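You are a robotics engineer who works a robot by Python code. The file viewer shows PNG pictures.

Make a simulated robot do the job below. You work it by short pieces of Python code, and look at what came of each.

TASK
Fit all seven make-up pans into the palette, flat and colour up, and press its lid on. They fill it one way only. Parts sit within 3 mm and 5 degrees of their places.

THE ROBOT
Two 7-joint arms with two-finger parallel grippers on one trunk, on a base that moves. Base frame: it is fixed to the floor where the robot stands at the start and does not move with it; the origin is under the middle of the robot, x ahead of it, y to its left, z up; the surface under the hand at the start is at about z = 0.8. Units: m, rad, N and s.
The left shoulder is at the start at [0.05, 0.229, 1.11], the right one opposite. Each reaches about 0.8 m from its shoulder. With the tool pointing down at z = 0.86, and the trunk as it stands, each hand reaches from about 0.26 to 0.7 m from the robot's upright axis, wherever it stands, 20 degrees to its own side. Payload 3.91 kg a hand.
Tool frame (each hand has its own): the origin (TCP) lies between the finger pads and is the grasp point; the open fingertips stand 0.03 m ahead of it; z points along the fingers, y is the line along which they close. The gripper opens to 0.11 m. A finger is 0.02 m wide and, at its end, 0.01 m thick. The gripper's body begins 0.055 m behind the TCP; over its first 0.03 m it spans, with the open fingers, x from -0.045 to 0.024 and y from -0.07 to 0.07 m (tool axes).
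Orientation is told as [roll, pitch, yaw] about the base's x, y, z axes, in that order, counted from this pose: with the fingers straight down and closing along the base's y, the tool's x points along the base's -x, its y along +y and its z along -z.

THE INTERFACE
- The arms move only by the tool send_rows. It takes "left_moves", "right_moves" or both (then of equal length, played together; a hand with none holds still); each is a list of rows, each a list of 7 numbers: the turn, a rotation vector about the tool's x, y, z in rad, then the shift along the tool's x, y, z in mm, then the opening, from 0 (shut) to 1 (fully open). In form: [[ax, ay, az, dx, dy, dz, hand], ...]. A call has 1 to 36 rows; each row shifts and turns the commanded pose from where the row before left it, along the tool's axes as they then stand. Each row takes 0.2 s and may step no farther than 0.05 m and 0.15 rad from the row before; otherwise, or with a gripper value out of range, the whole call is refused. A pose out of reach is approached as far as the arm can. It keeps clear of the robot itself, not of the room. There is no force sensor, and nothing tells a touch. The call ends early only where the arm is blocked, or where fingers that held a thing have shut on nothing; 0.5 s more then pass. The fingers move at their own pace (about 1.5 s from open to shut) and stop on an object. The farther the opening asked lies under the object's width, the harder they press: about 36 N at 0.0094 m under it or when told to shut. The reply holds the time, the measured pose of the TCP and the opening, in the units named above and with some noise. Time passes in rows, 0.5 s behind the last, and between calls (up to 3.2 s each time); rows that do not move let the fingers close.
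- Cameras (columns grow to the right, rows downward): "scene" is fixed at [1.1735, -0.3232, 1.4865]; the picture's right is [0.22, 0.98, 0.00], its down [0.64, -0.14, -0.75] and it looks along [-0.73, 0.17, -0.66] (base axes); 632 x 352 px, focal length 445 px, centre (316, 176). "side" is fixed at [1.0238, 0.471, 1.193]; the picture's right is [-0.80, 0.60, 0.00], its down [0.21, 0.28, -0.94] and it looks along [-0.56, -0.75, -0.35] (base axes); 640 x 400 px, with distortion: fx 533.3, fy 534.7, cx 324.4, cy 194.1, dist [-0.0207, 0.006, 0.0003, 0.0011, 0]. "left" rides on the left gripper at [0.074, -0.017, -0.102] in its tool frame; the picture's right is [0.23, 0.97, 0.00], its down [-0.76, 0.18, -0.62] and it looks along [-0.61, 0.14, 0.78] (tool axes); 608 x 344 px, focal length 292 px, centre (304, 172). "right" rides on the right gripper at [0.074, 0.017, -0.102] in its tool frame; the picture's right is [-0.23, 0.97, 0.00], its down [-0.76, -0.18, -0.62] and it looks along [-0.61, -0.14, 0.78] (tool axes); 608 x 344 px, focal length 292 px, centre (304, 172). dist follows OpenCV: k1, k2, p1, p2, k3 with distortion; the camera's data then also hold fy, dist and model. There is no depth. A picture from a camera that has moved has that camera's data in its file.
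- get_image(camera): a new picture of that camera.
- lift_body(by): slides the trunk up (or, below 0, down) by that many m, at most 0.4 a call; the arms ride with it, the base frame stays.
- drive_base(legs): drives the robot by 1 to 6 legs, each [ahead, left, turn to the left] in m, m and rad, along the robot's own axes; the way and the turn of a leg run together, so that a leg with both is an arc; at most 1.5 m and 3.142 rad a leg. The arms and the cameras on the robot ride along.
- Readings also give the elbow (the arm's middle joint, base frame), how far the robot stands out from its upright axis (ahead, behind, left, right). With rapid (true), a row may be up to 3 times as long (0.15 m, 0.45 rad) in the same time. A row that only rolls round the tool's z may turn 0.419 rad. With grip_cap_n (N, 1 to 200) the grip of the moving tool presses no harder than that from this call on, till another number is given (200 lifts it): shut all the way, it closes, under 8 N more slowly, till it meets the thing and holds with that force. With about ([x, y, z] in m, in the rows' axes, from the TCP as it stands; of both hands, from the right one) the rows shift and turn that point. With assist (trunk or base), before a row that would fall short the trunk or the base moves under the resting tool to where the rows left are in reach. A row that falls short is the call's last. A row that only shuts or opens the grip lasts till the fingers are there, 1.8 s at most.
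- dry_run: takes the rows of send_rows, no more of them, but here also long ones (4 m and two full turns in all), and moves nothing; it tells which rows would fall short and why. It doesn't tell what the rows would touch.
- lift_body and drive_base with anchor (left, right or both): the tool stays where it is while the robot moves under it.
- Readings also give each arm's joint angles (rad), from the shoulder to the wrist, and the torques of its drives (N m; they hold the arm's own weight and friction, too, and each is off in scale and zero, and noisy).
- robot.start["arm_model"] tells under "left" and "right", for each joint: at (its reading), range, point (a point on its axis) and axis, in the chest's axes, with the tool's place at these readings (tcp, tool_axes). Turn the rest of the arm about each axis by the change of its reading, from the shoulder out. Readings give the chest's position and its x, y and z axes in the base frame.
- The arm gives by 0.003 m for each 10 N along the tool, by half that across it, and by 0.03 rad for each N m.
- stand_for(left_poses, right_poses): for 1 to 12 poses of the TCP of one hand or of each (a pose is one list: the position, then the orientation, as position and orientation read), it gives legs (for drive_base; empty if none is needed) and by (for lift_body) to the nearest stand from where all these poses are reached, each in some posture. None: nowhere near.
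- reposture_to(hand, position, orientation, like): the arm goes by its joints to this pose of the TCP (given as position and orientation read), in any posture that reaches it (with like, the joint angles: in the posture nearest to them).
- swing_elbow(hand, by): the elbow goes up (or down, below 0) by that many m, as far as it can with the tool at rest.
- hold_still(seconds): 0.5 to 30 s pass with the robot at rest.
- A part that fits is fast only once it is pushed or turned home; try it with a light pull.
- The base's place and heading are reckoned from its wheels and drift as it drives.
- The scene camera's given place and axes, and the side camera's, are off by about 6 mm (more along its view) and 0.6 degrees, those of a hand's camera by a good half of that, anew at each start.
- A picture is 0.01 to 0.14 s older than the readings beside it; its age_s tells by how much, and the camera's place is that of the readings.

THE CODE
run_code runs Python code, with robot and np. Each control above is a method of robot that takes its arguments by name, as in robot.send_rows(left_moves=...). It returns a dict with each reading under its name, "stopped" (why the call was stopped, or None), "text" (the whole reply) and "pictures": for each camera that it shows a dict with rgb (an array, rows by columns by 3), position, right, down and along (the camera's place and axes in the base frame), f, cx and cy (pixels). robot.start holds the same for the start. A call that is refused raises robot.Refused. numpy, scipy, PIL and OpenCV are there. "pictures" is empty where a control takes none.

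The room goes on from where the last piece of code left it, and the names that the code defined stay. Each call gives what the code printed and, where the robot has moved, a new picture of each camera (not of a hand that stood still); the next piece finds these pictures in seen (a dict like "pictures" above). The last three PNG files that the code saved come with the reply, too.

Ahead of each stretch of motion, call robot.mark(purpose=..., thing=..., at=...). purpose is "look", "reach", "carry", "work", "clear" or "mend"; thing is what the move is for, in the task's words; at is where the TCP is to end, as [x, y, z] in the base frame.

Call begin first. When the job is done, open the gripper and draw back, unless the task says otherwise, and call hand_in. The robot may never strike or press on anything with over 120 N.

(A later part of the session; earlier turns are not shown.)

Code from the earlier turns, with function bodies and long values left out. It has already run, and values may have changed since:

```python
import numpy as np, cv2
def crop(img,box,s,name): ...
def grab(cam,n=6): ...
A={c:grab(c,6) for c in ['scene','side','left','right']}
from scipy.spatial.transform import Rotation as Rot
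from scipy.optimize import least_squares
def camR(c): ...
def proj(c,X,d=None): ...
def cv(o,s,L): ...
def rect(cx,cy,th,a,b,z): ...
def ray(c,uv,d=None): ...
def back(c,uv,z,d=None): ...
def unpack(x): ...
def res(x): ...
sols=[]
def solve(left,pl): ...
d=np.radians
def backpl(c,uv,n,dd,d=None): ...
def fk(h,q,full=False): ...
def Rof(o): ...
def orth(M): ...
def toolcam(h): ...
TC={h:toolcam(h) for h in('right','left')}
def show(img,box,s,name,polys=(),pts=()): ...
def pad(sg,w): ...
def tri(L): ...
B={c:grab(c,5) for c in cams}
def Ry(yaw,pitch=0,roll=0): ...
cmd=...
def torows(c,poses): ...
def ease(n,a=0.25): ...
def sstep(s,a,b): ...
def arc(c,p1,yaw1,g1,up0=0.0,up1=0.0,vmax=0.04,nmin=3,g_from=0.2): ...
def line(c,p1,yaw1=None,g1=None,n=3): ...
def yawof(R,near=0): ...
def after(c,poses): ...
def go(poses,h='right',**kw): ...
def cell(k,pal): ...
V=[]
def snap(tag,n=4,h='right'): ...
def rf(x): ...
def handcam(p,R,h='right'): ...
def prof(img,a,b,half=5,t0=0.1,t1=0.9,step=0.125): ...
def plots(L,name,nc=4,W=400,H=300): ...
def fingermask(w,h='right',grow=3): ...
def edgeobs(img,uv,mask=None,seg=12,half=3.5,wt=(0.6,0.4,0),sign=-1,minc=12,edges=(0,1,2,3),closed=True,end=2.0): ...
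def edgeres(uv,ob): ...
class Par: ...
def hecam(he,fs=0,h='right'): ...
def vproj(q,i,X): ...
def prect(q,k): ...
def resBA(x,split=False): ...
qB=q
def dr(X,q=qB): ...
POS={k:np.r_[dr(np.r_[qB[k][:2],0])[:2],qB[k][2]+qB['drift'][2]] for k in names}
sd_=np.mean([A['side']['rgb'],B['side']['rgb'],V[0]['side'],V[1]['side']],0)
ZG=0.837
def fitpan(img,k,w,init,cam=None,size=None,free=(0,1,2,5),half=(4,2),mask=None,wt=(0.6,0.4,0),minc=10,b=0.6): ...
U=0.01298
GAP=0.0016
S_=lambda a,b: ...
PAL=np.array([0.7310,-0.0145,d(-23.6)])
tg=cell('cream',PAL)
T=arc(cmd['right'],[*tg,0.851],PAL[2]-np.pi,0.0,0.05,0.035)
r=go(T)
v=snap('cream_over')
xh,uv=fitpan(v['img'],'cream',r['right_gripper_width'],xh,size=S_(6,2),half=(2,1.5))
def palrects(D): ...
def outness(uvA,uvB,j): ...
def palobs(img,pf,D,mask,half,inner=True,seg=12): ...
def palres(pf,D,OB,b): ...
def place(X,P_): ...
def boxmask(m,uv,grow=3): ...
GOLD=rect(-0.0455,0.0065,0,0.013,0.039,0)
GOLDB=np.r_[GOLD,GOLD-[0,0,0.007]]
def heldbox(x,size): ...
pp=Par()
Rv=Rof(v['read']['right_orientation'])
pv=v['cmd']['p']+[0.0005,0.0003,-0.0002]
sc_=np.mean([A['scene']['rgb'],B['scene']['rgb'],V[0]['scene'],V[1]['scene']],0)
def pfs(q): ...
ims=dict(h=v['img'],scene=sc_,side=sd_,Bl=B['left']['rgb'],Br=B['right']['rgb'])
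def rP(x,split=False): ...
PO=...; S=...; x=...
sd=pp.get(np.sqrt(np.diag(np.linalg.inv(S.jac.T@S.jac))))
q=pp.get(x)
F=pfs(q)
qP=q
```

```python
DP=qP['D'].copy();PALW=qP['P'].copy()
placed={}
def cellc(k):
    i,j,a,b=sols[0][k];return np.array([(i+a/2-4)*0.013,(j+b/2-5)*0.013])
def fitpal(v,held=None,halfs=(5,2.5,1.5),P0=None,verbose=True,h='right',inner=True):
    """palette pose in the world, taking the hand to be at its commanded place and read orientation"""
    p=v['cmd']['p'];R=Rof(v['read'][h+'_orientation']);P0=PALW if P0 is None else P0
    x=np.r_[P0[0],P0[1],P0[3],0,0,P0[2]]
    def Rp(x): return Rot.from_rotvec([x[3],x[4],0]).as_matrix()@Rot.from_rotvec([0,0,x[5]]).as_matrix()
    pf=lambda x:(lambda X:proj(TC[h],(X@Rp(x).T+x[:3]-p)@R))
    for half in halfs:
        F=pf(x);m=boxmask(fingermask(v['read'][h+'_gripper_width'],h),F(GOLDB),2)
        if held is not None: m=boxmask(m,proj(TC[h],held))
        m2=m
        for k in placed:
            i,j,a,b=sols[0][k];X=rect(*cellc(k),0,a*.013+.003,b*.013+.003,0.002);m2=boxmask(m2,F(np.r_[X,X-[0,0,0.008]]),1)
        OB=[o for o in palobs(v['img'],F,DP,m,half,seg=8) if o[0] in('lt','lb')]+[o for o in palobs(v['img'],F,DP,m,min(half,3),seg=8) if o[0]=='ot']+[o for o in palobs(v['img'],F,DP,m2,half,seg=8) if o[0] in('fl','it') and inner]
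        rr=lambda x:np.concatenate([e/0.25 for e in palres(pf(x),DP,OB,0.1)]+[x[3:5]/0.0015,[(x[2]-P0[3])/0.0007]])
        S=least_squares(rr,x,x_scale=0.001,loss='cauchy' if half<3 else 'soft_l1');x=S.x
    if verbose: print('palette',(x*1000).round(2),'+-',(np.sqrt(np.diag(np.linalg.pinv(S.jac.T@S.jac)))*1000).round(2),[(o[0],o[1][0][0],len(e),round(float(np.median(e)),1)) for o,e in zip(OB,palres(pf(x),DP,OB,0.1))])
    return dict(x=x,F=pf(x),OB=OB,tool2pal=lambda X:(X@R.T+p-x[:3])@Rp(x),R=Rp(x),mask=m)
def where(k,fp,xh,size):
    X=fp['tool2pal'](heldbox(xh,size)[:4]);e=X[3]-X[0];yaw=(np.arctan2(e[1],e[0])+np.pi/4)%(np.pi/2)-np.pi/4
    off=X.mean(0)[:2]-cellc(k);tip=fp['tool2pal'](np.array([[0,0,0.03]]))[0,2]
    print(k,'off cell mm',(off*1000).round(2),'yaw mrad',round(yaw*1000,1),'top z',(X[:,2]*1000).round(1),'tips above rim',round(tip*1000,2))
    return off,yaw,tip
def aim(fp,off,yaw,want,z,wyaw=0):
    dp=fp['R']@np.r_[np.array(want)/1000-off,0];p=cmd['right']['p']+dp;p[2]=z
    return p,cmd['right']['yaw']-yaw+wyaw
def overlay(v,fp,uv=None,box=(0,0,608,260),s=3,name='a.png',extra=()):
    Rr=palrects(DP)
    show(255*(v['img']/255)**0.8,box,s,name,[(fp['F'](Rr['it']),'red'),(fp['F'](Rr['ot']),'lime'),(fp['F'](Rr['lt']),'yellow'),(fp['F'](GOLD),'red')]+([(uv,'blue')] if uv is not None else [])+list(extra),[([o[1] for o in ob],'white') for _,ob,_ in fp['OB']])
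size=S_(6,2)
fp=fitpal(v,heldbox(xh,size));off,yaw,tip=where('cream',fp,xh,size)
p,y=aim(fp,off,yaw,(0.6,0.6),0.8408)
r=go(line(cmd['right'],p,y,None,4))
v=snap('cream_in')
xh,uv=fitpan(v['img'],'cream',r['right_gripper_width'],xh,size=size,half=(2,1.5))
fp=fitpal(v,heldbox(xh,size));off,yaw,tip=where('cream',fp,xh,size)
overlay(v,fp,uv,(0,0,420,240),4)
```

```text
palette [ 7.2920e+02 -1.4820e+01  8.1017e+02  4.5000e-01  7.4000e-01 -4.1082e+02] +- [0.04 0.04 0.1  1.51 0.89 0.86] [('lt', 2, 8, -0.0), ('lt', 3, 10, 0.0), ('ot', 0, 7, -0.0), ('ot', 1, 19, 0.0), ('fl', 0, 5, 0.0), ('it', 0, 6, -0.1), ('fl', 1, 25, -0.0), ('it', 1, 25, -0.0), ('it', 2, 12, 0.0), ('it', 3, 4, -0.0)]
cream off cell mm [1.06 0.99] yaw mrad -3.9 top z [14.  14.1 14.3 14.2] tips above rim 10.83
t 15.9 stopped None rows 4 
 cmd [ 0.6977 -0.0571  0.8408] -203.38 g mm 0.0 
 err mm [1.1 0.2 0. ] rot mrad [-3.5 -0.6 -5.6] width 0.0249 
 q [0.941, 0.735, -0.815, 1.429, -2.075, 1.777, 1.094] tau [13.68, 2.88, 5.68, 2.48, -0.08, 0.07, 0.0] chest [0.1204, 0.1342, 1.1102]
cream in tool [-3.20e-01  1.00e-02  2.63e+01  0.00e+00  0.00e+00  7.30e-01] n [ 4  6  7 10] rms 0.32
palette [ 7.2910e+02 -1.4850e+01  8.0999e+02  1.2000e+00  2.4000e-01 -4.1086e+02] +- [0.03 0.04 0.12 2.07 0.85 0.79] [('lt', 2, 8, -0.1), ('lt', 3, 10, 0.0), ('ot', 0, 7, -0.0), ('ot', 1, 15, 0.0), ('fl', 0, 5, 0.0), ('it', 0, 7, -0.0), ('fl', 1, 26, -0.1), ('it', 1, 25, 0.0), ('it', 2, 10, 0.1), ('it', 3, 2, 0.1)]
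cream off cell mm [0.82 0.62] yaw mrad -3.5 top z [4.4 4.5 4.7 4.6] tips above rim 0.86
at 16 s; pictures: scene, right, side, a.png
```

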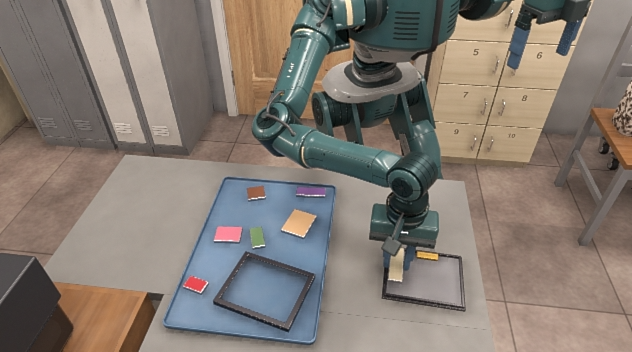

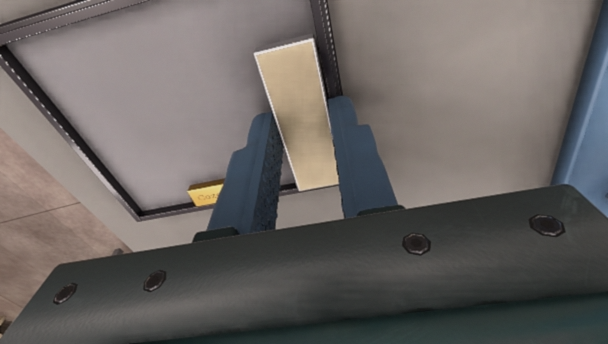

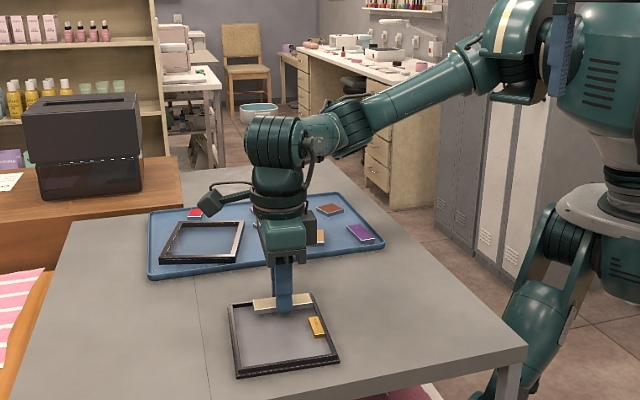

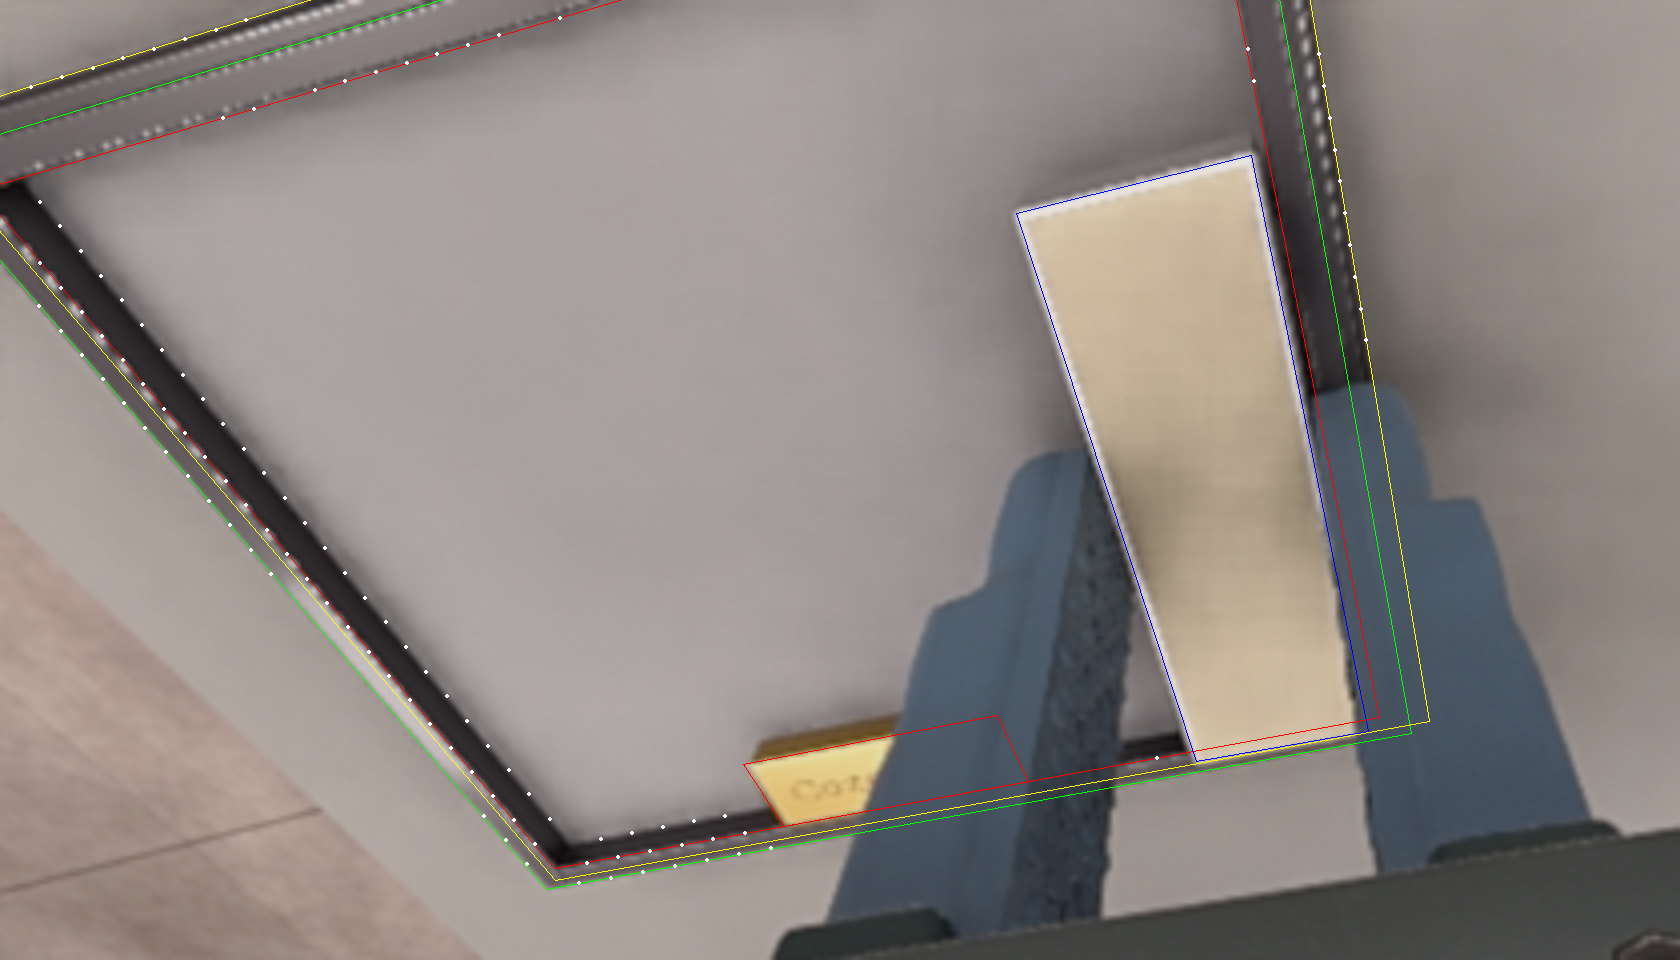

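```python
PALW=np.array([0.72915,-0.01484,-0.4108,0.8100])
p,y=aim(fp,off,yaw,(-0.25,-0.2),0.8405)
T=line(cmd['right'],p,y,None,2);T+=[T[-1],(T[-1][0],T[-1][1],0.033/0.11)]
r=go(T)
v=snap('cream_rel')
x2,uv=fitpan(v['img'],'cream',r['right_gripper_width'],xh+[0,0,0.003,0,0,0],size=size,half=(4,2,1.5))
fp=fitpal(v,heldbox(x2,size));off,yaw,tip=where('cream',fp,x2,size)
overlay(v,fp,uv,(150,0,420,220),6)
show(v['side'],(215,270,355,385),8,'b.png')
```

```text
t 17.0 stopped None rows 4 
 cmd [ 0.6964 -0.0574  0.8405] -203.18 g mm 33.0 
 err mm [0.5 1.3 0.3] rot mrad [-2.1 -2.4  3. ] width 0.0327 
 q [0.935, 0.738, -0.815, 1.44, -2.073, 1.775, 1.091] tau [12.38, 4.05, 5.03, 1.89, -0.14, 0.36, -0.01] chest [0.1203, 0.1344, 1.1103]
cream in tool [-0.04  0.64 28.92  0.    0.    2.92] n [ 5 18  7 17] rms 0.35
palette [ 7.2881e+02 -1.5390e+01  8.0966e+02  2.6700e+00  2.6000e-01 -4.0953e+02] +- [0.03 0.04 0.06 1.11 0.69 0.81] [('lt', 2, 4, -0.1), ('lt', 3, 10, 0.0), ('ot', 0, 15, -0.0), ('ot', 1, 15, 0.0), ('fl', 0, 6, -0.0), ('it', 0, 7, -0.0), ('fl', 1, 26, -0.1), ('it', 1, 25, 0.0), ('it', 2, 9, 0.1), ('it', 3, 3, 0.1)]
cream off cell mm [ 0.04 -0.16] yaw mrad 5.0 top z [1.8 1.9 2.2 2.2] tips above rim 0.95
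at 17 s; pictures: scene, right, side, a.png, b.png
```

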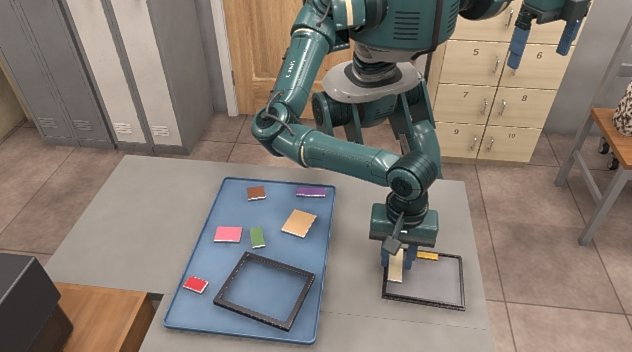

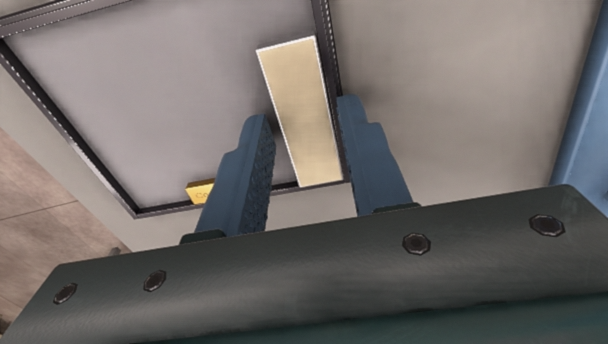

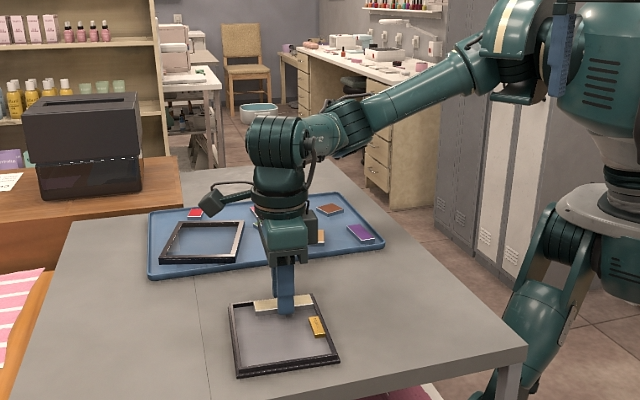

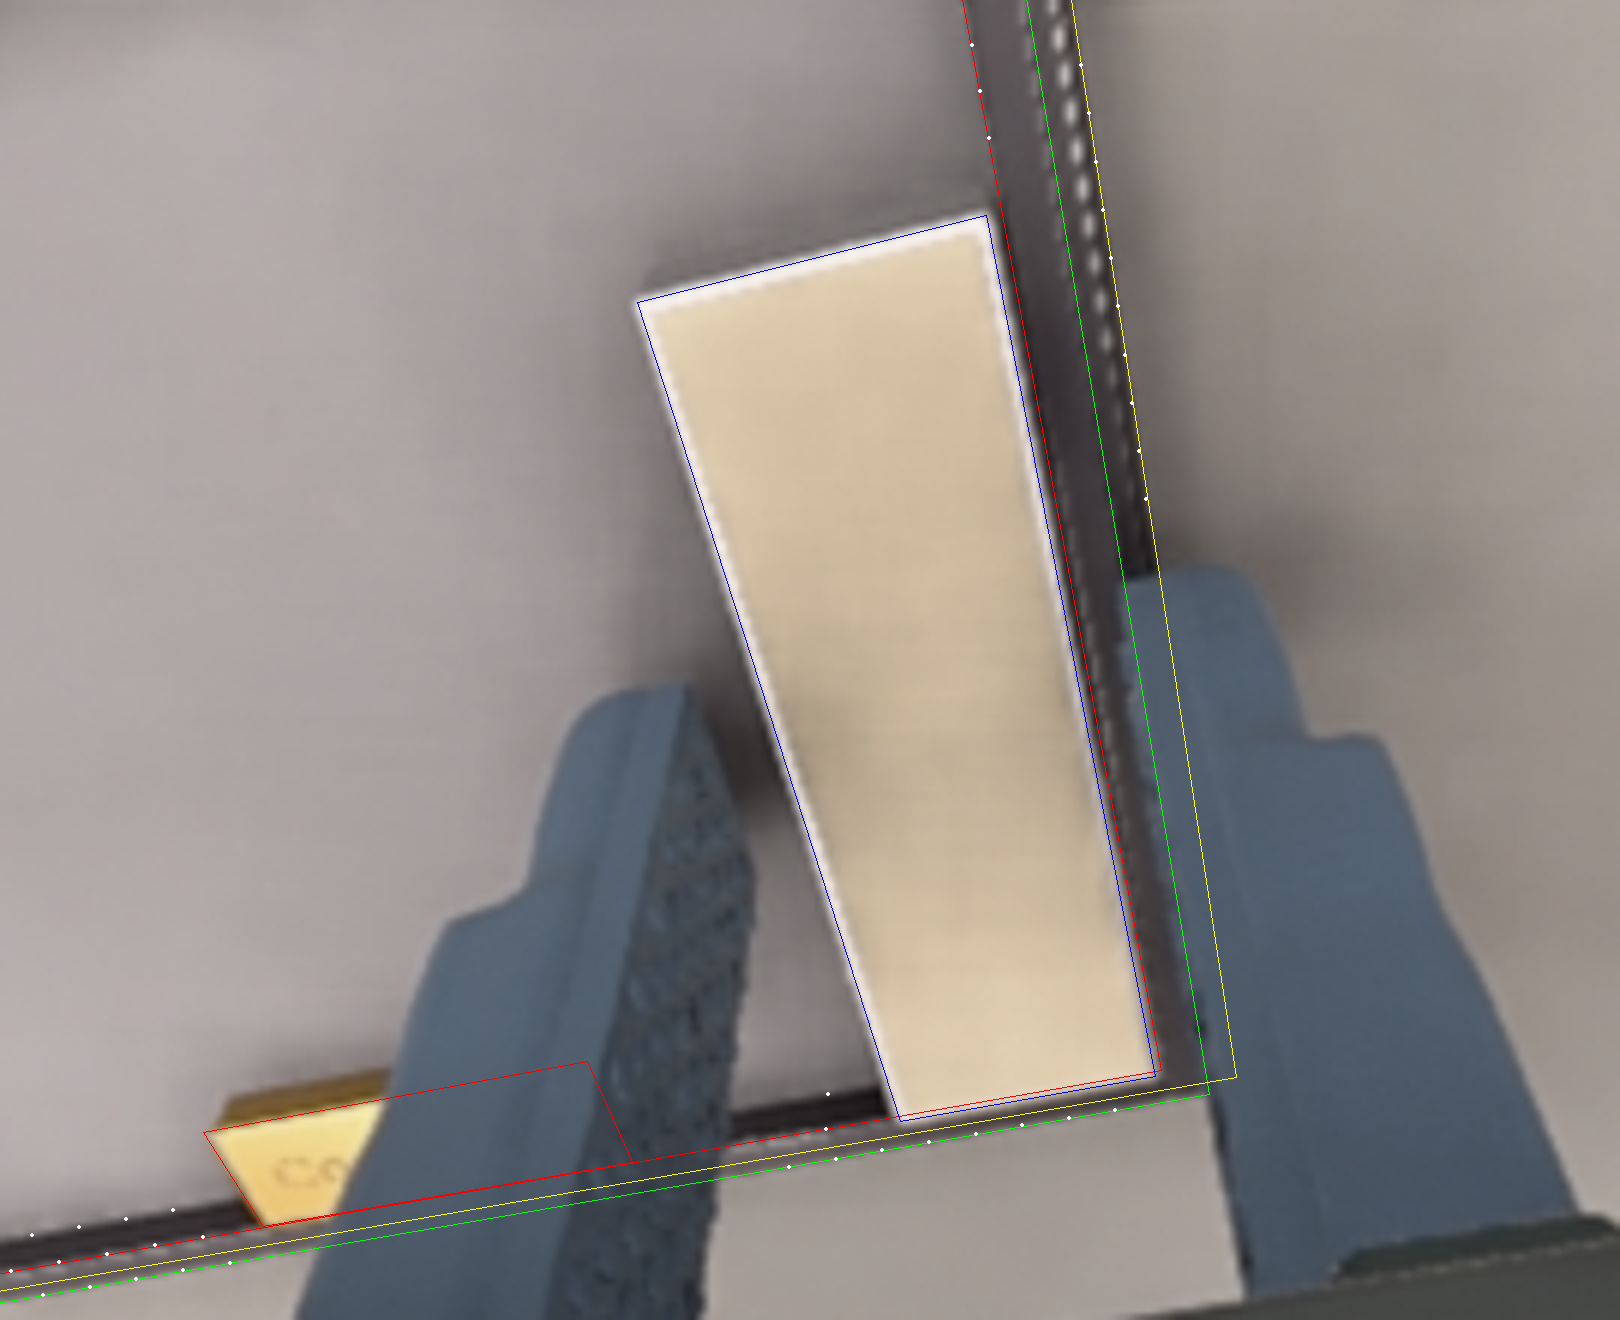

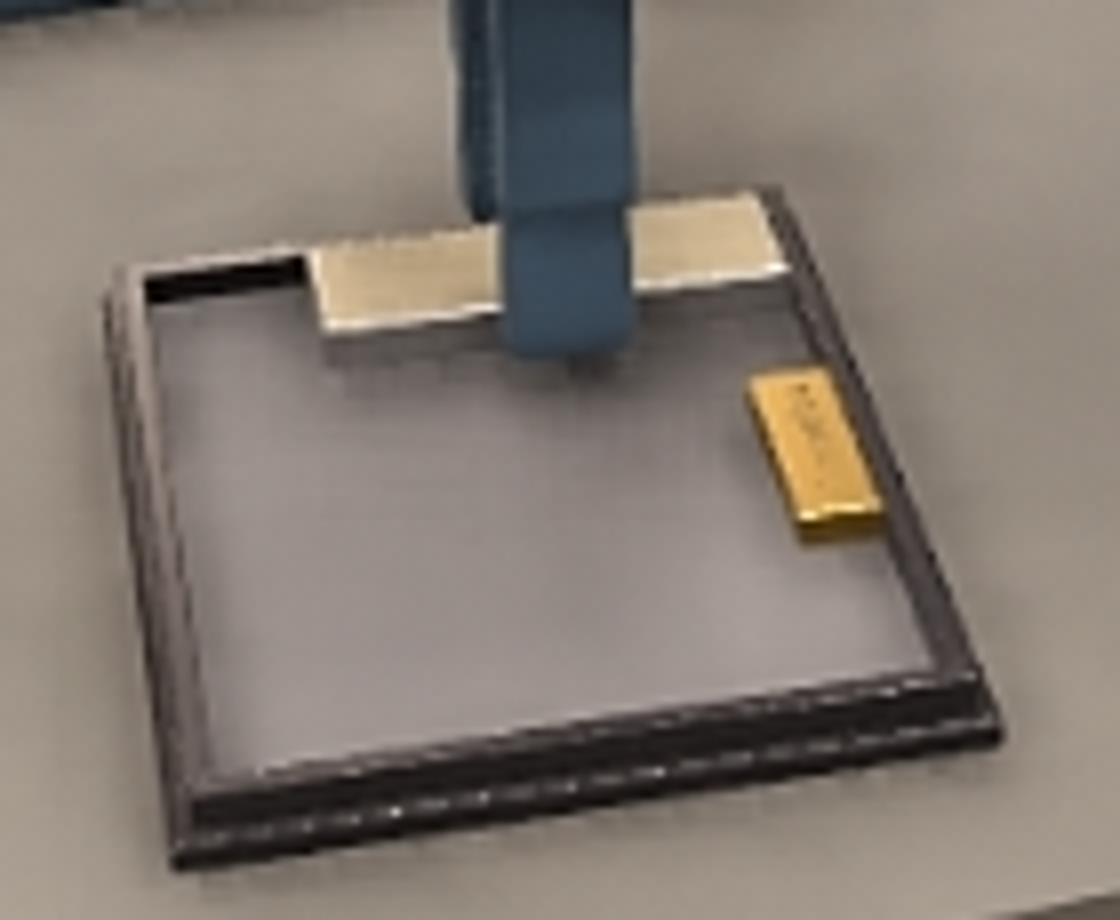

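```python
placed['cream']=(off,yaw)
def reach(k,yaw,size):
    robot.mark(purpose="reach",thing=k+" make-up pan",at=[float(POS[k][0]),float(POS[k][1]),0.837])
    r=go(arc(cmd['right'],[*POS[k][:2],0.851],yaw,(size[1]+0.012)/0.11,0.05,0.035,vmax=0.045))
    return look(k,size)
def look(k,size):
    v=snap(k+'_hover')
    x,uv=fitpan(v['img'],k,v['read']['right_gripper_width'],[0,0,0.0405,0,0,0],size=size,half=(6,3,1.5),minc=5,wt=(0.7,0.3,0))
    show(v['img'],(160,0,460,220),4,'a.png',[(uv,'red')])
    return v,x
k='pink';size=S_(4,3)
v,x=reach(k,POS[k][2]-np.pi/2,size)
```

```text
t 21.3 stopped None rows 20 
 cmd [ 0.5504 -0.3566  0.851 ] -104.88 g mm 49.3 
 err mm [-0.2 -0.1 -0.1] rot mrad [ 3.6 -2.  -3.6] width 0.048 
 q [0.515, 1.765, -0.911, 1.674, -1.428, 1.171, -1.15] tau [4.81, 10.92, 6.12, -1.14, -0.1, -0.01, 0.06] chest [0.1204, 0.1342, 1.1102]
pink in tool [ 0.06 -0.33 39.61  0.    0.   -8.86] n [ 8 11 10 11] rms 0.8
at 21 s; pictures: scene, right, side, a.png
```

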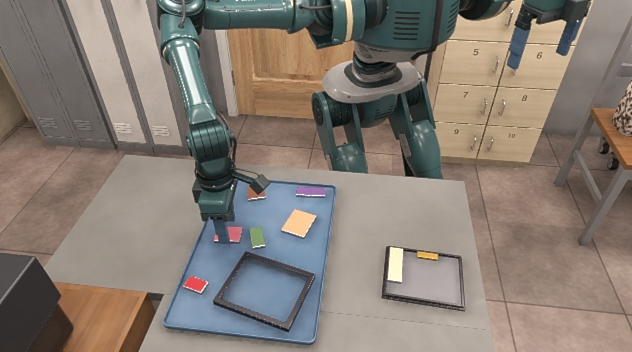

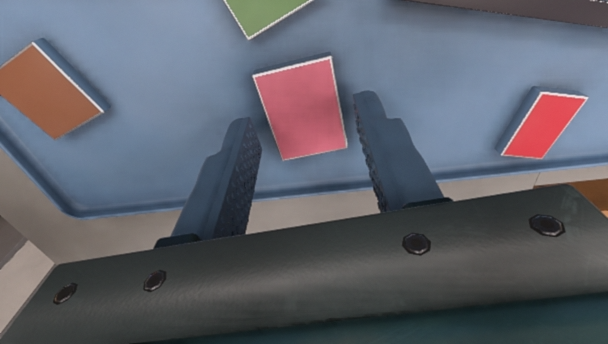

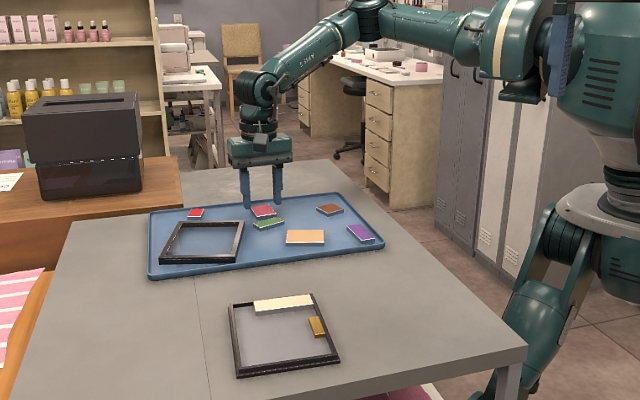

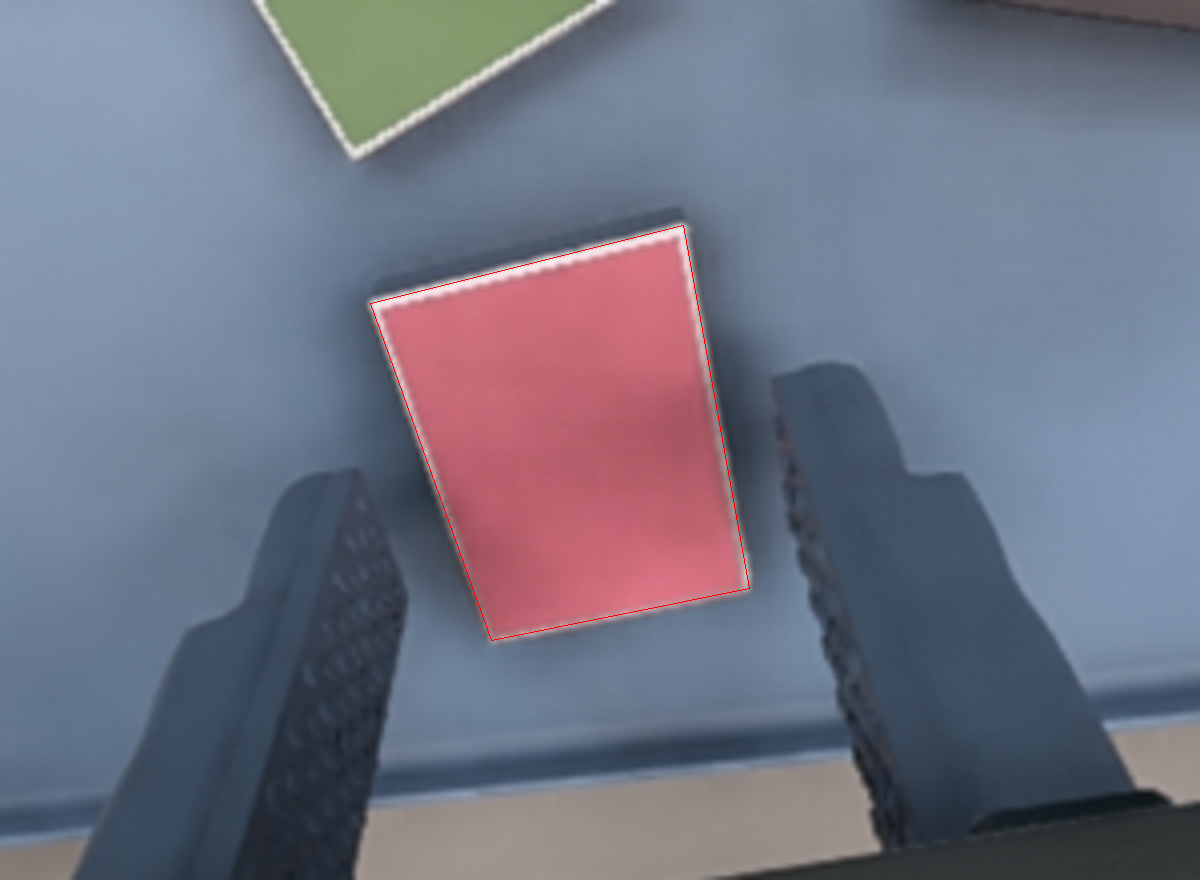

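```python
def pick(k,x,size,z=0.8373):
    c=cmd['right'];p=c['p']+c['R']@np.r_[x[:2],0];p[2]=z
    T=line(c,p,c['yaw']-x[5],None,3);T+=[T[-1],(T[-1][0],T[-1][1],0.0)]
    r=go(T,grip_cap_n=9);v=snap(k+'_grip')
    xh,uv=fitpan(v['img'],k,r['right_gripper_width'],[0,0,0.0267,0,0,0],size=size,half=(3,1.5),minc=5,wt=(0.7,0.3,0))
    show(v['img'],(160,0,460,220),4,'c.png',[(uv,'red')])
    assert abs(r['right_gripper_width']-size[1]-0.0005)<0.0012
    return xh
def carry(k,yaw,xh,size,want=(0,0)):
    c_,s_=np.cos(PALW[2]),np.sin(PALW[2]);w=np.array(want)/1000
    tg=cell(k,PALW)+[c_*w[0]-s_*w[1],s_*w[0]+c_*w[1]]-(Ry(yaw)@np.r_[xh[:2],0])[:2]
    robot.mark(purpose="carry",thing=k+" make-up pan",at=[float(tg[0]),float(tg[1]),0.842])
    go(arc(cmd['right'],[*tg,0.850],yaw,0.0,0.05,0.035,vmax=0.045))
    return check(k,xh,size,'_over')
def check(k,xh,size,tag,half=(2,1.5),free=(0,1,2,5)):
    v=snap(k+tag)
    xh,uv=fitpan(v['img'],k,v['read']['right_gripper_width'],xh,size=size,half=half,minc=5,wt=(0.7,0.3,0),free=free)
    fp=fitpal(v,heldbox(xh,size));off,yaw,tip=where(k,fp,xh,size)
    overlay(v,fp,uv)
    return v,xh,fp,off,yaw
xh=pick(k,x,size)
v,xh,fp,off,yaw=carry(k,PALW[2]-np.pi,xh,size,(0.5,0))
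```

```text
t 23.3 stopped None rows 5 
 cmd [ 0.5501 -0.3564  0.8373] -104.37 g mm 0.0 
 err mm [ 0.3 -0.5  0.6] rot mrad [ 3.4  1.2 -1.4] width 0.0382 
 q [0.501, 1.747, -0.927, 1.665, -1.44, 1.143, -1.157] tau [5.29, 11.18, 6.29, -1.14, -0.03, 0.04, 0.01] chest [0.1204, 0.1342, 1.1102]
pink in tool [ 0.11  0.18 26.2   0.    0.   -1.88] n [ 7  3 10  3] rms 0.76
t 27.9 stopped None rows 22 
 cmd [0.7239 0.0373 0.85  ] -203.54 g mm 0.0 
 err mm [-0.2 -0.1 -0.3] rot mrad [-5.   1.1  0.2] width 0.0382 
 q [1.077, 0.473, -0.897, 1.213, -2.143, 1.784, 1.152] tau [15.18, 0.5, 5.09, 3.05, -0.13, -0.04, 0.02] chest [0.1208, 0.1331, 1.1117]
pink in tool [-0.05 -0.03 26.7   0.    0.    0.78] n [ 8  3 10  3] rms 0.51
palette [ 7.2865e+02 -1.5160e+01  8.0993e+02  1.3000e-01 -1.5000e-01 -4.1243e+02] +- [0.13 0.07 0.1  1.48 1.39 1.75] [('lt', 1, 11, -0.1), ('ot', 0, 14, -0.0), ('ot', 3, 14, 0.0), ('fl', 0, 4, 0.0), ('it', 0, 4, 0.1), ('fl', 1, 8, 0.8)]
pink off cell mm [0.62 0.54] yaw mrad 1.1 top z [13.2 13.4 13.5 13.3] tips above rim 10.07
at 28 s; pictures: scene, right, side, c.png, a.png
```

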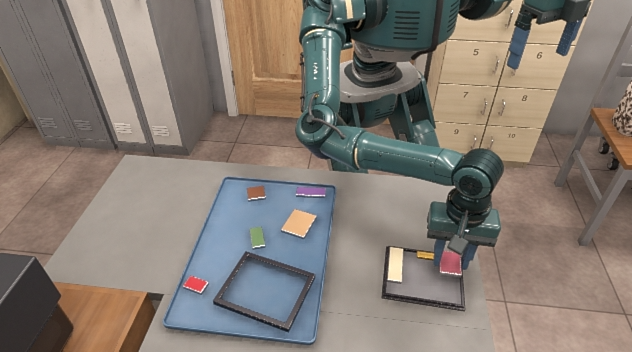

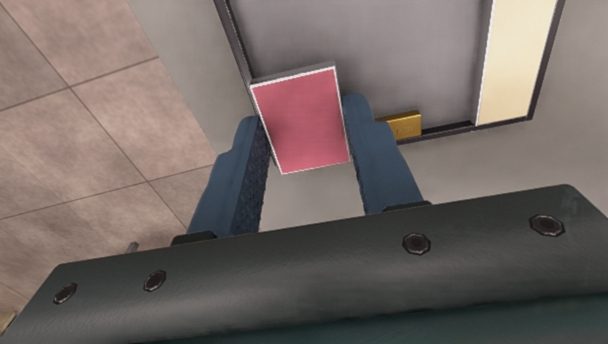

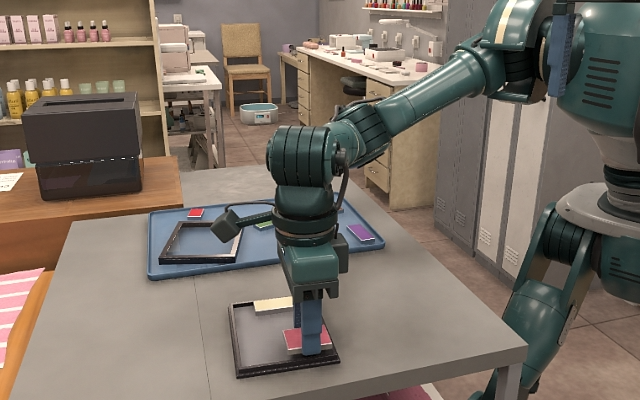

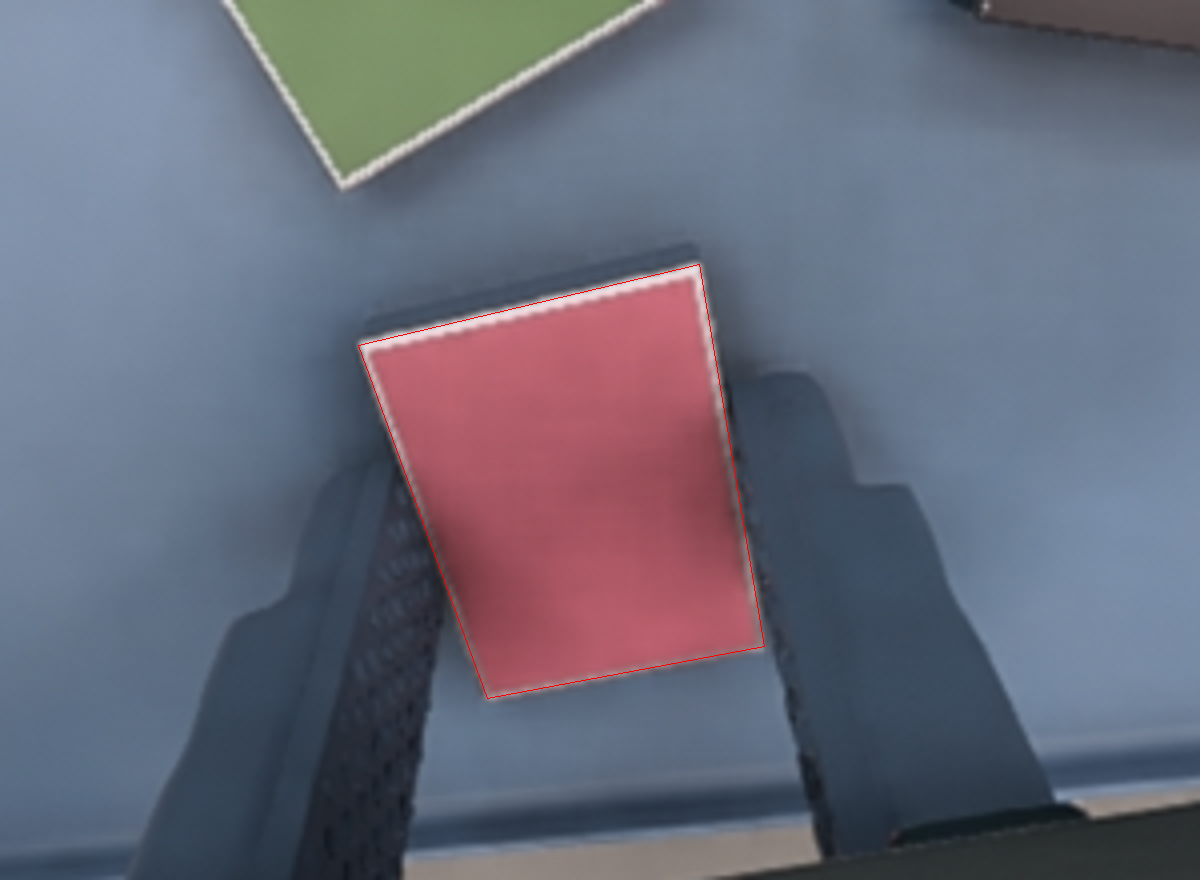

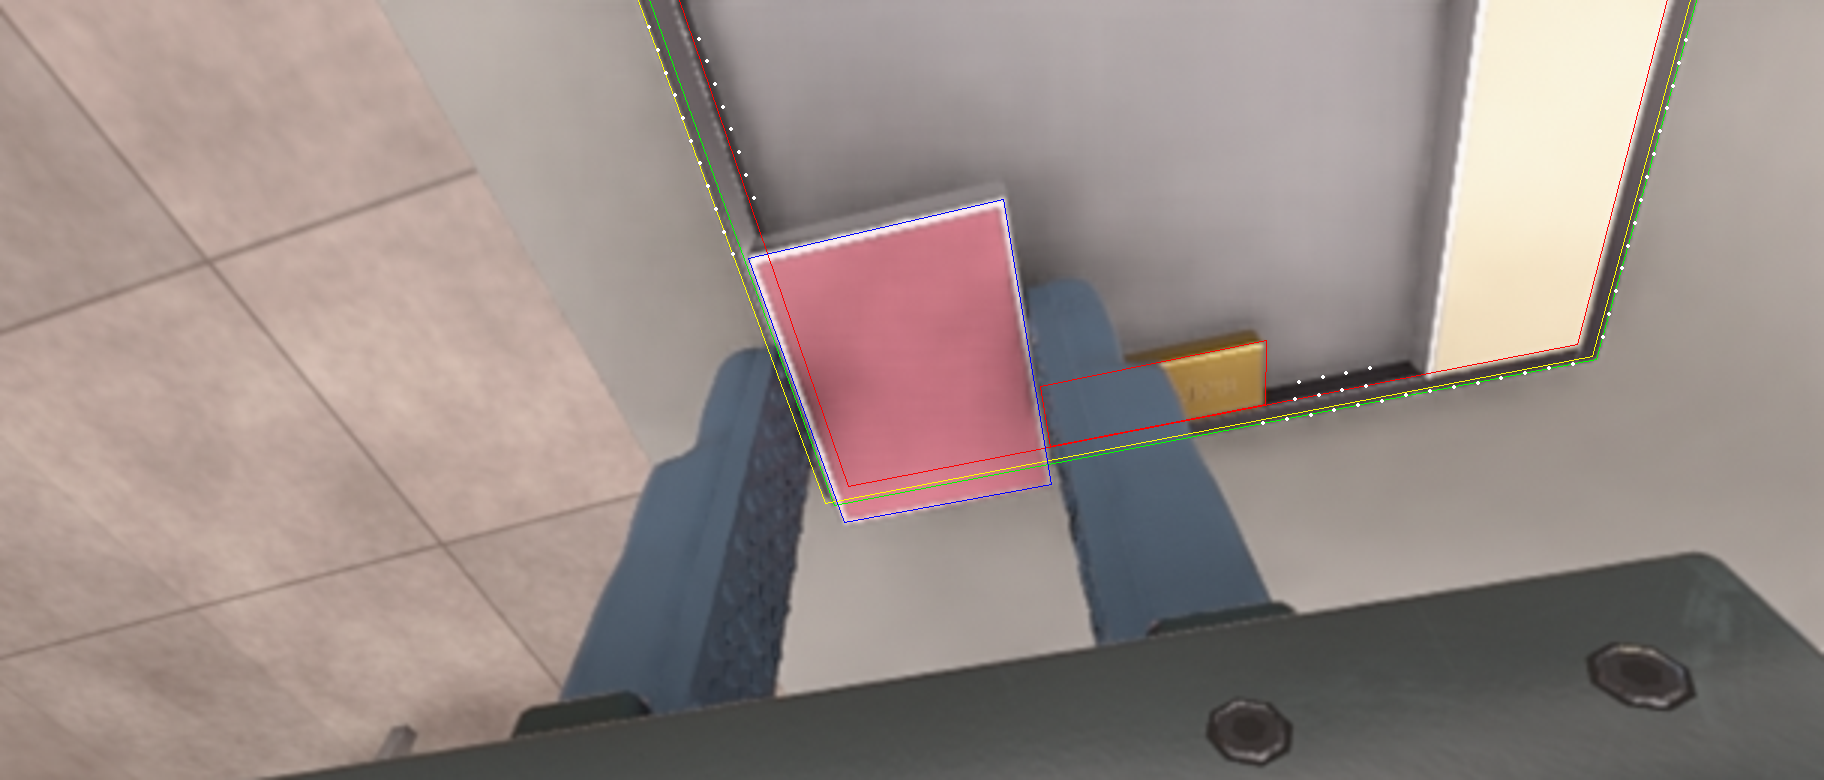

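```python
p,y=aim(fp,off,yaw,(0.4,0.0),0.8408)
r=go(line(cmd['right'],p,y,None,4))
v,xh,fp,off,yaw=check(k,xh,size,'_in')
overlay(v,fp,None,(180,0,450,200),6,'b.png')
```

```text
t 29.5 stopped None rows 4 
 cmd [0.7235 0.0369 0.8408] -203.6 g mm 0.0 
 err mm [0.3 0.7 1.1] rot mrad [-3.1  0.3  1.3] width 0.0382 
 q [1.063, 0.475, -0.902, 1.208, -2.149, 1.765, 1.148] tau [14.97, 1.71, 5.11, 2.93, -0.09, 0.22, 0.0] chest [0.1208, 0.1332, 1.1117]
pink in tool [ 0.07 -0.   26.38  0.    0.    0.91] n [ 8  3 10  3] rms 0.49
palette [ 728.41  -14.34  809.5   -14.92   -4.21 -404.97] +- [0.18 0.12 0.13 3.51 2.93 1.73] [('lt', 1, 13, -0.7), ('ot', 0, 15, -0.0), ('ot', 3, 15, 0.0), ('fl', 0, 4, 0.0), ('it', 0, 5, 0.1), ('fl', 1, 9, -0.0), ('it', 1, 10, 0.5)]
pink off cell mm [ 1.46 -0.51] yaw mrad -6.5 top z [6.1 5.8 5.3 5.7] tips above rim 2.09
at 30 s; pictures: scene, right, side, a.png, b.png
```

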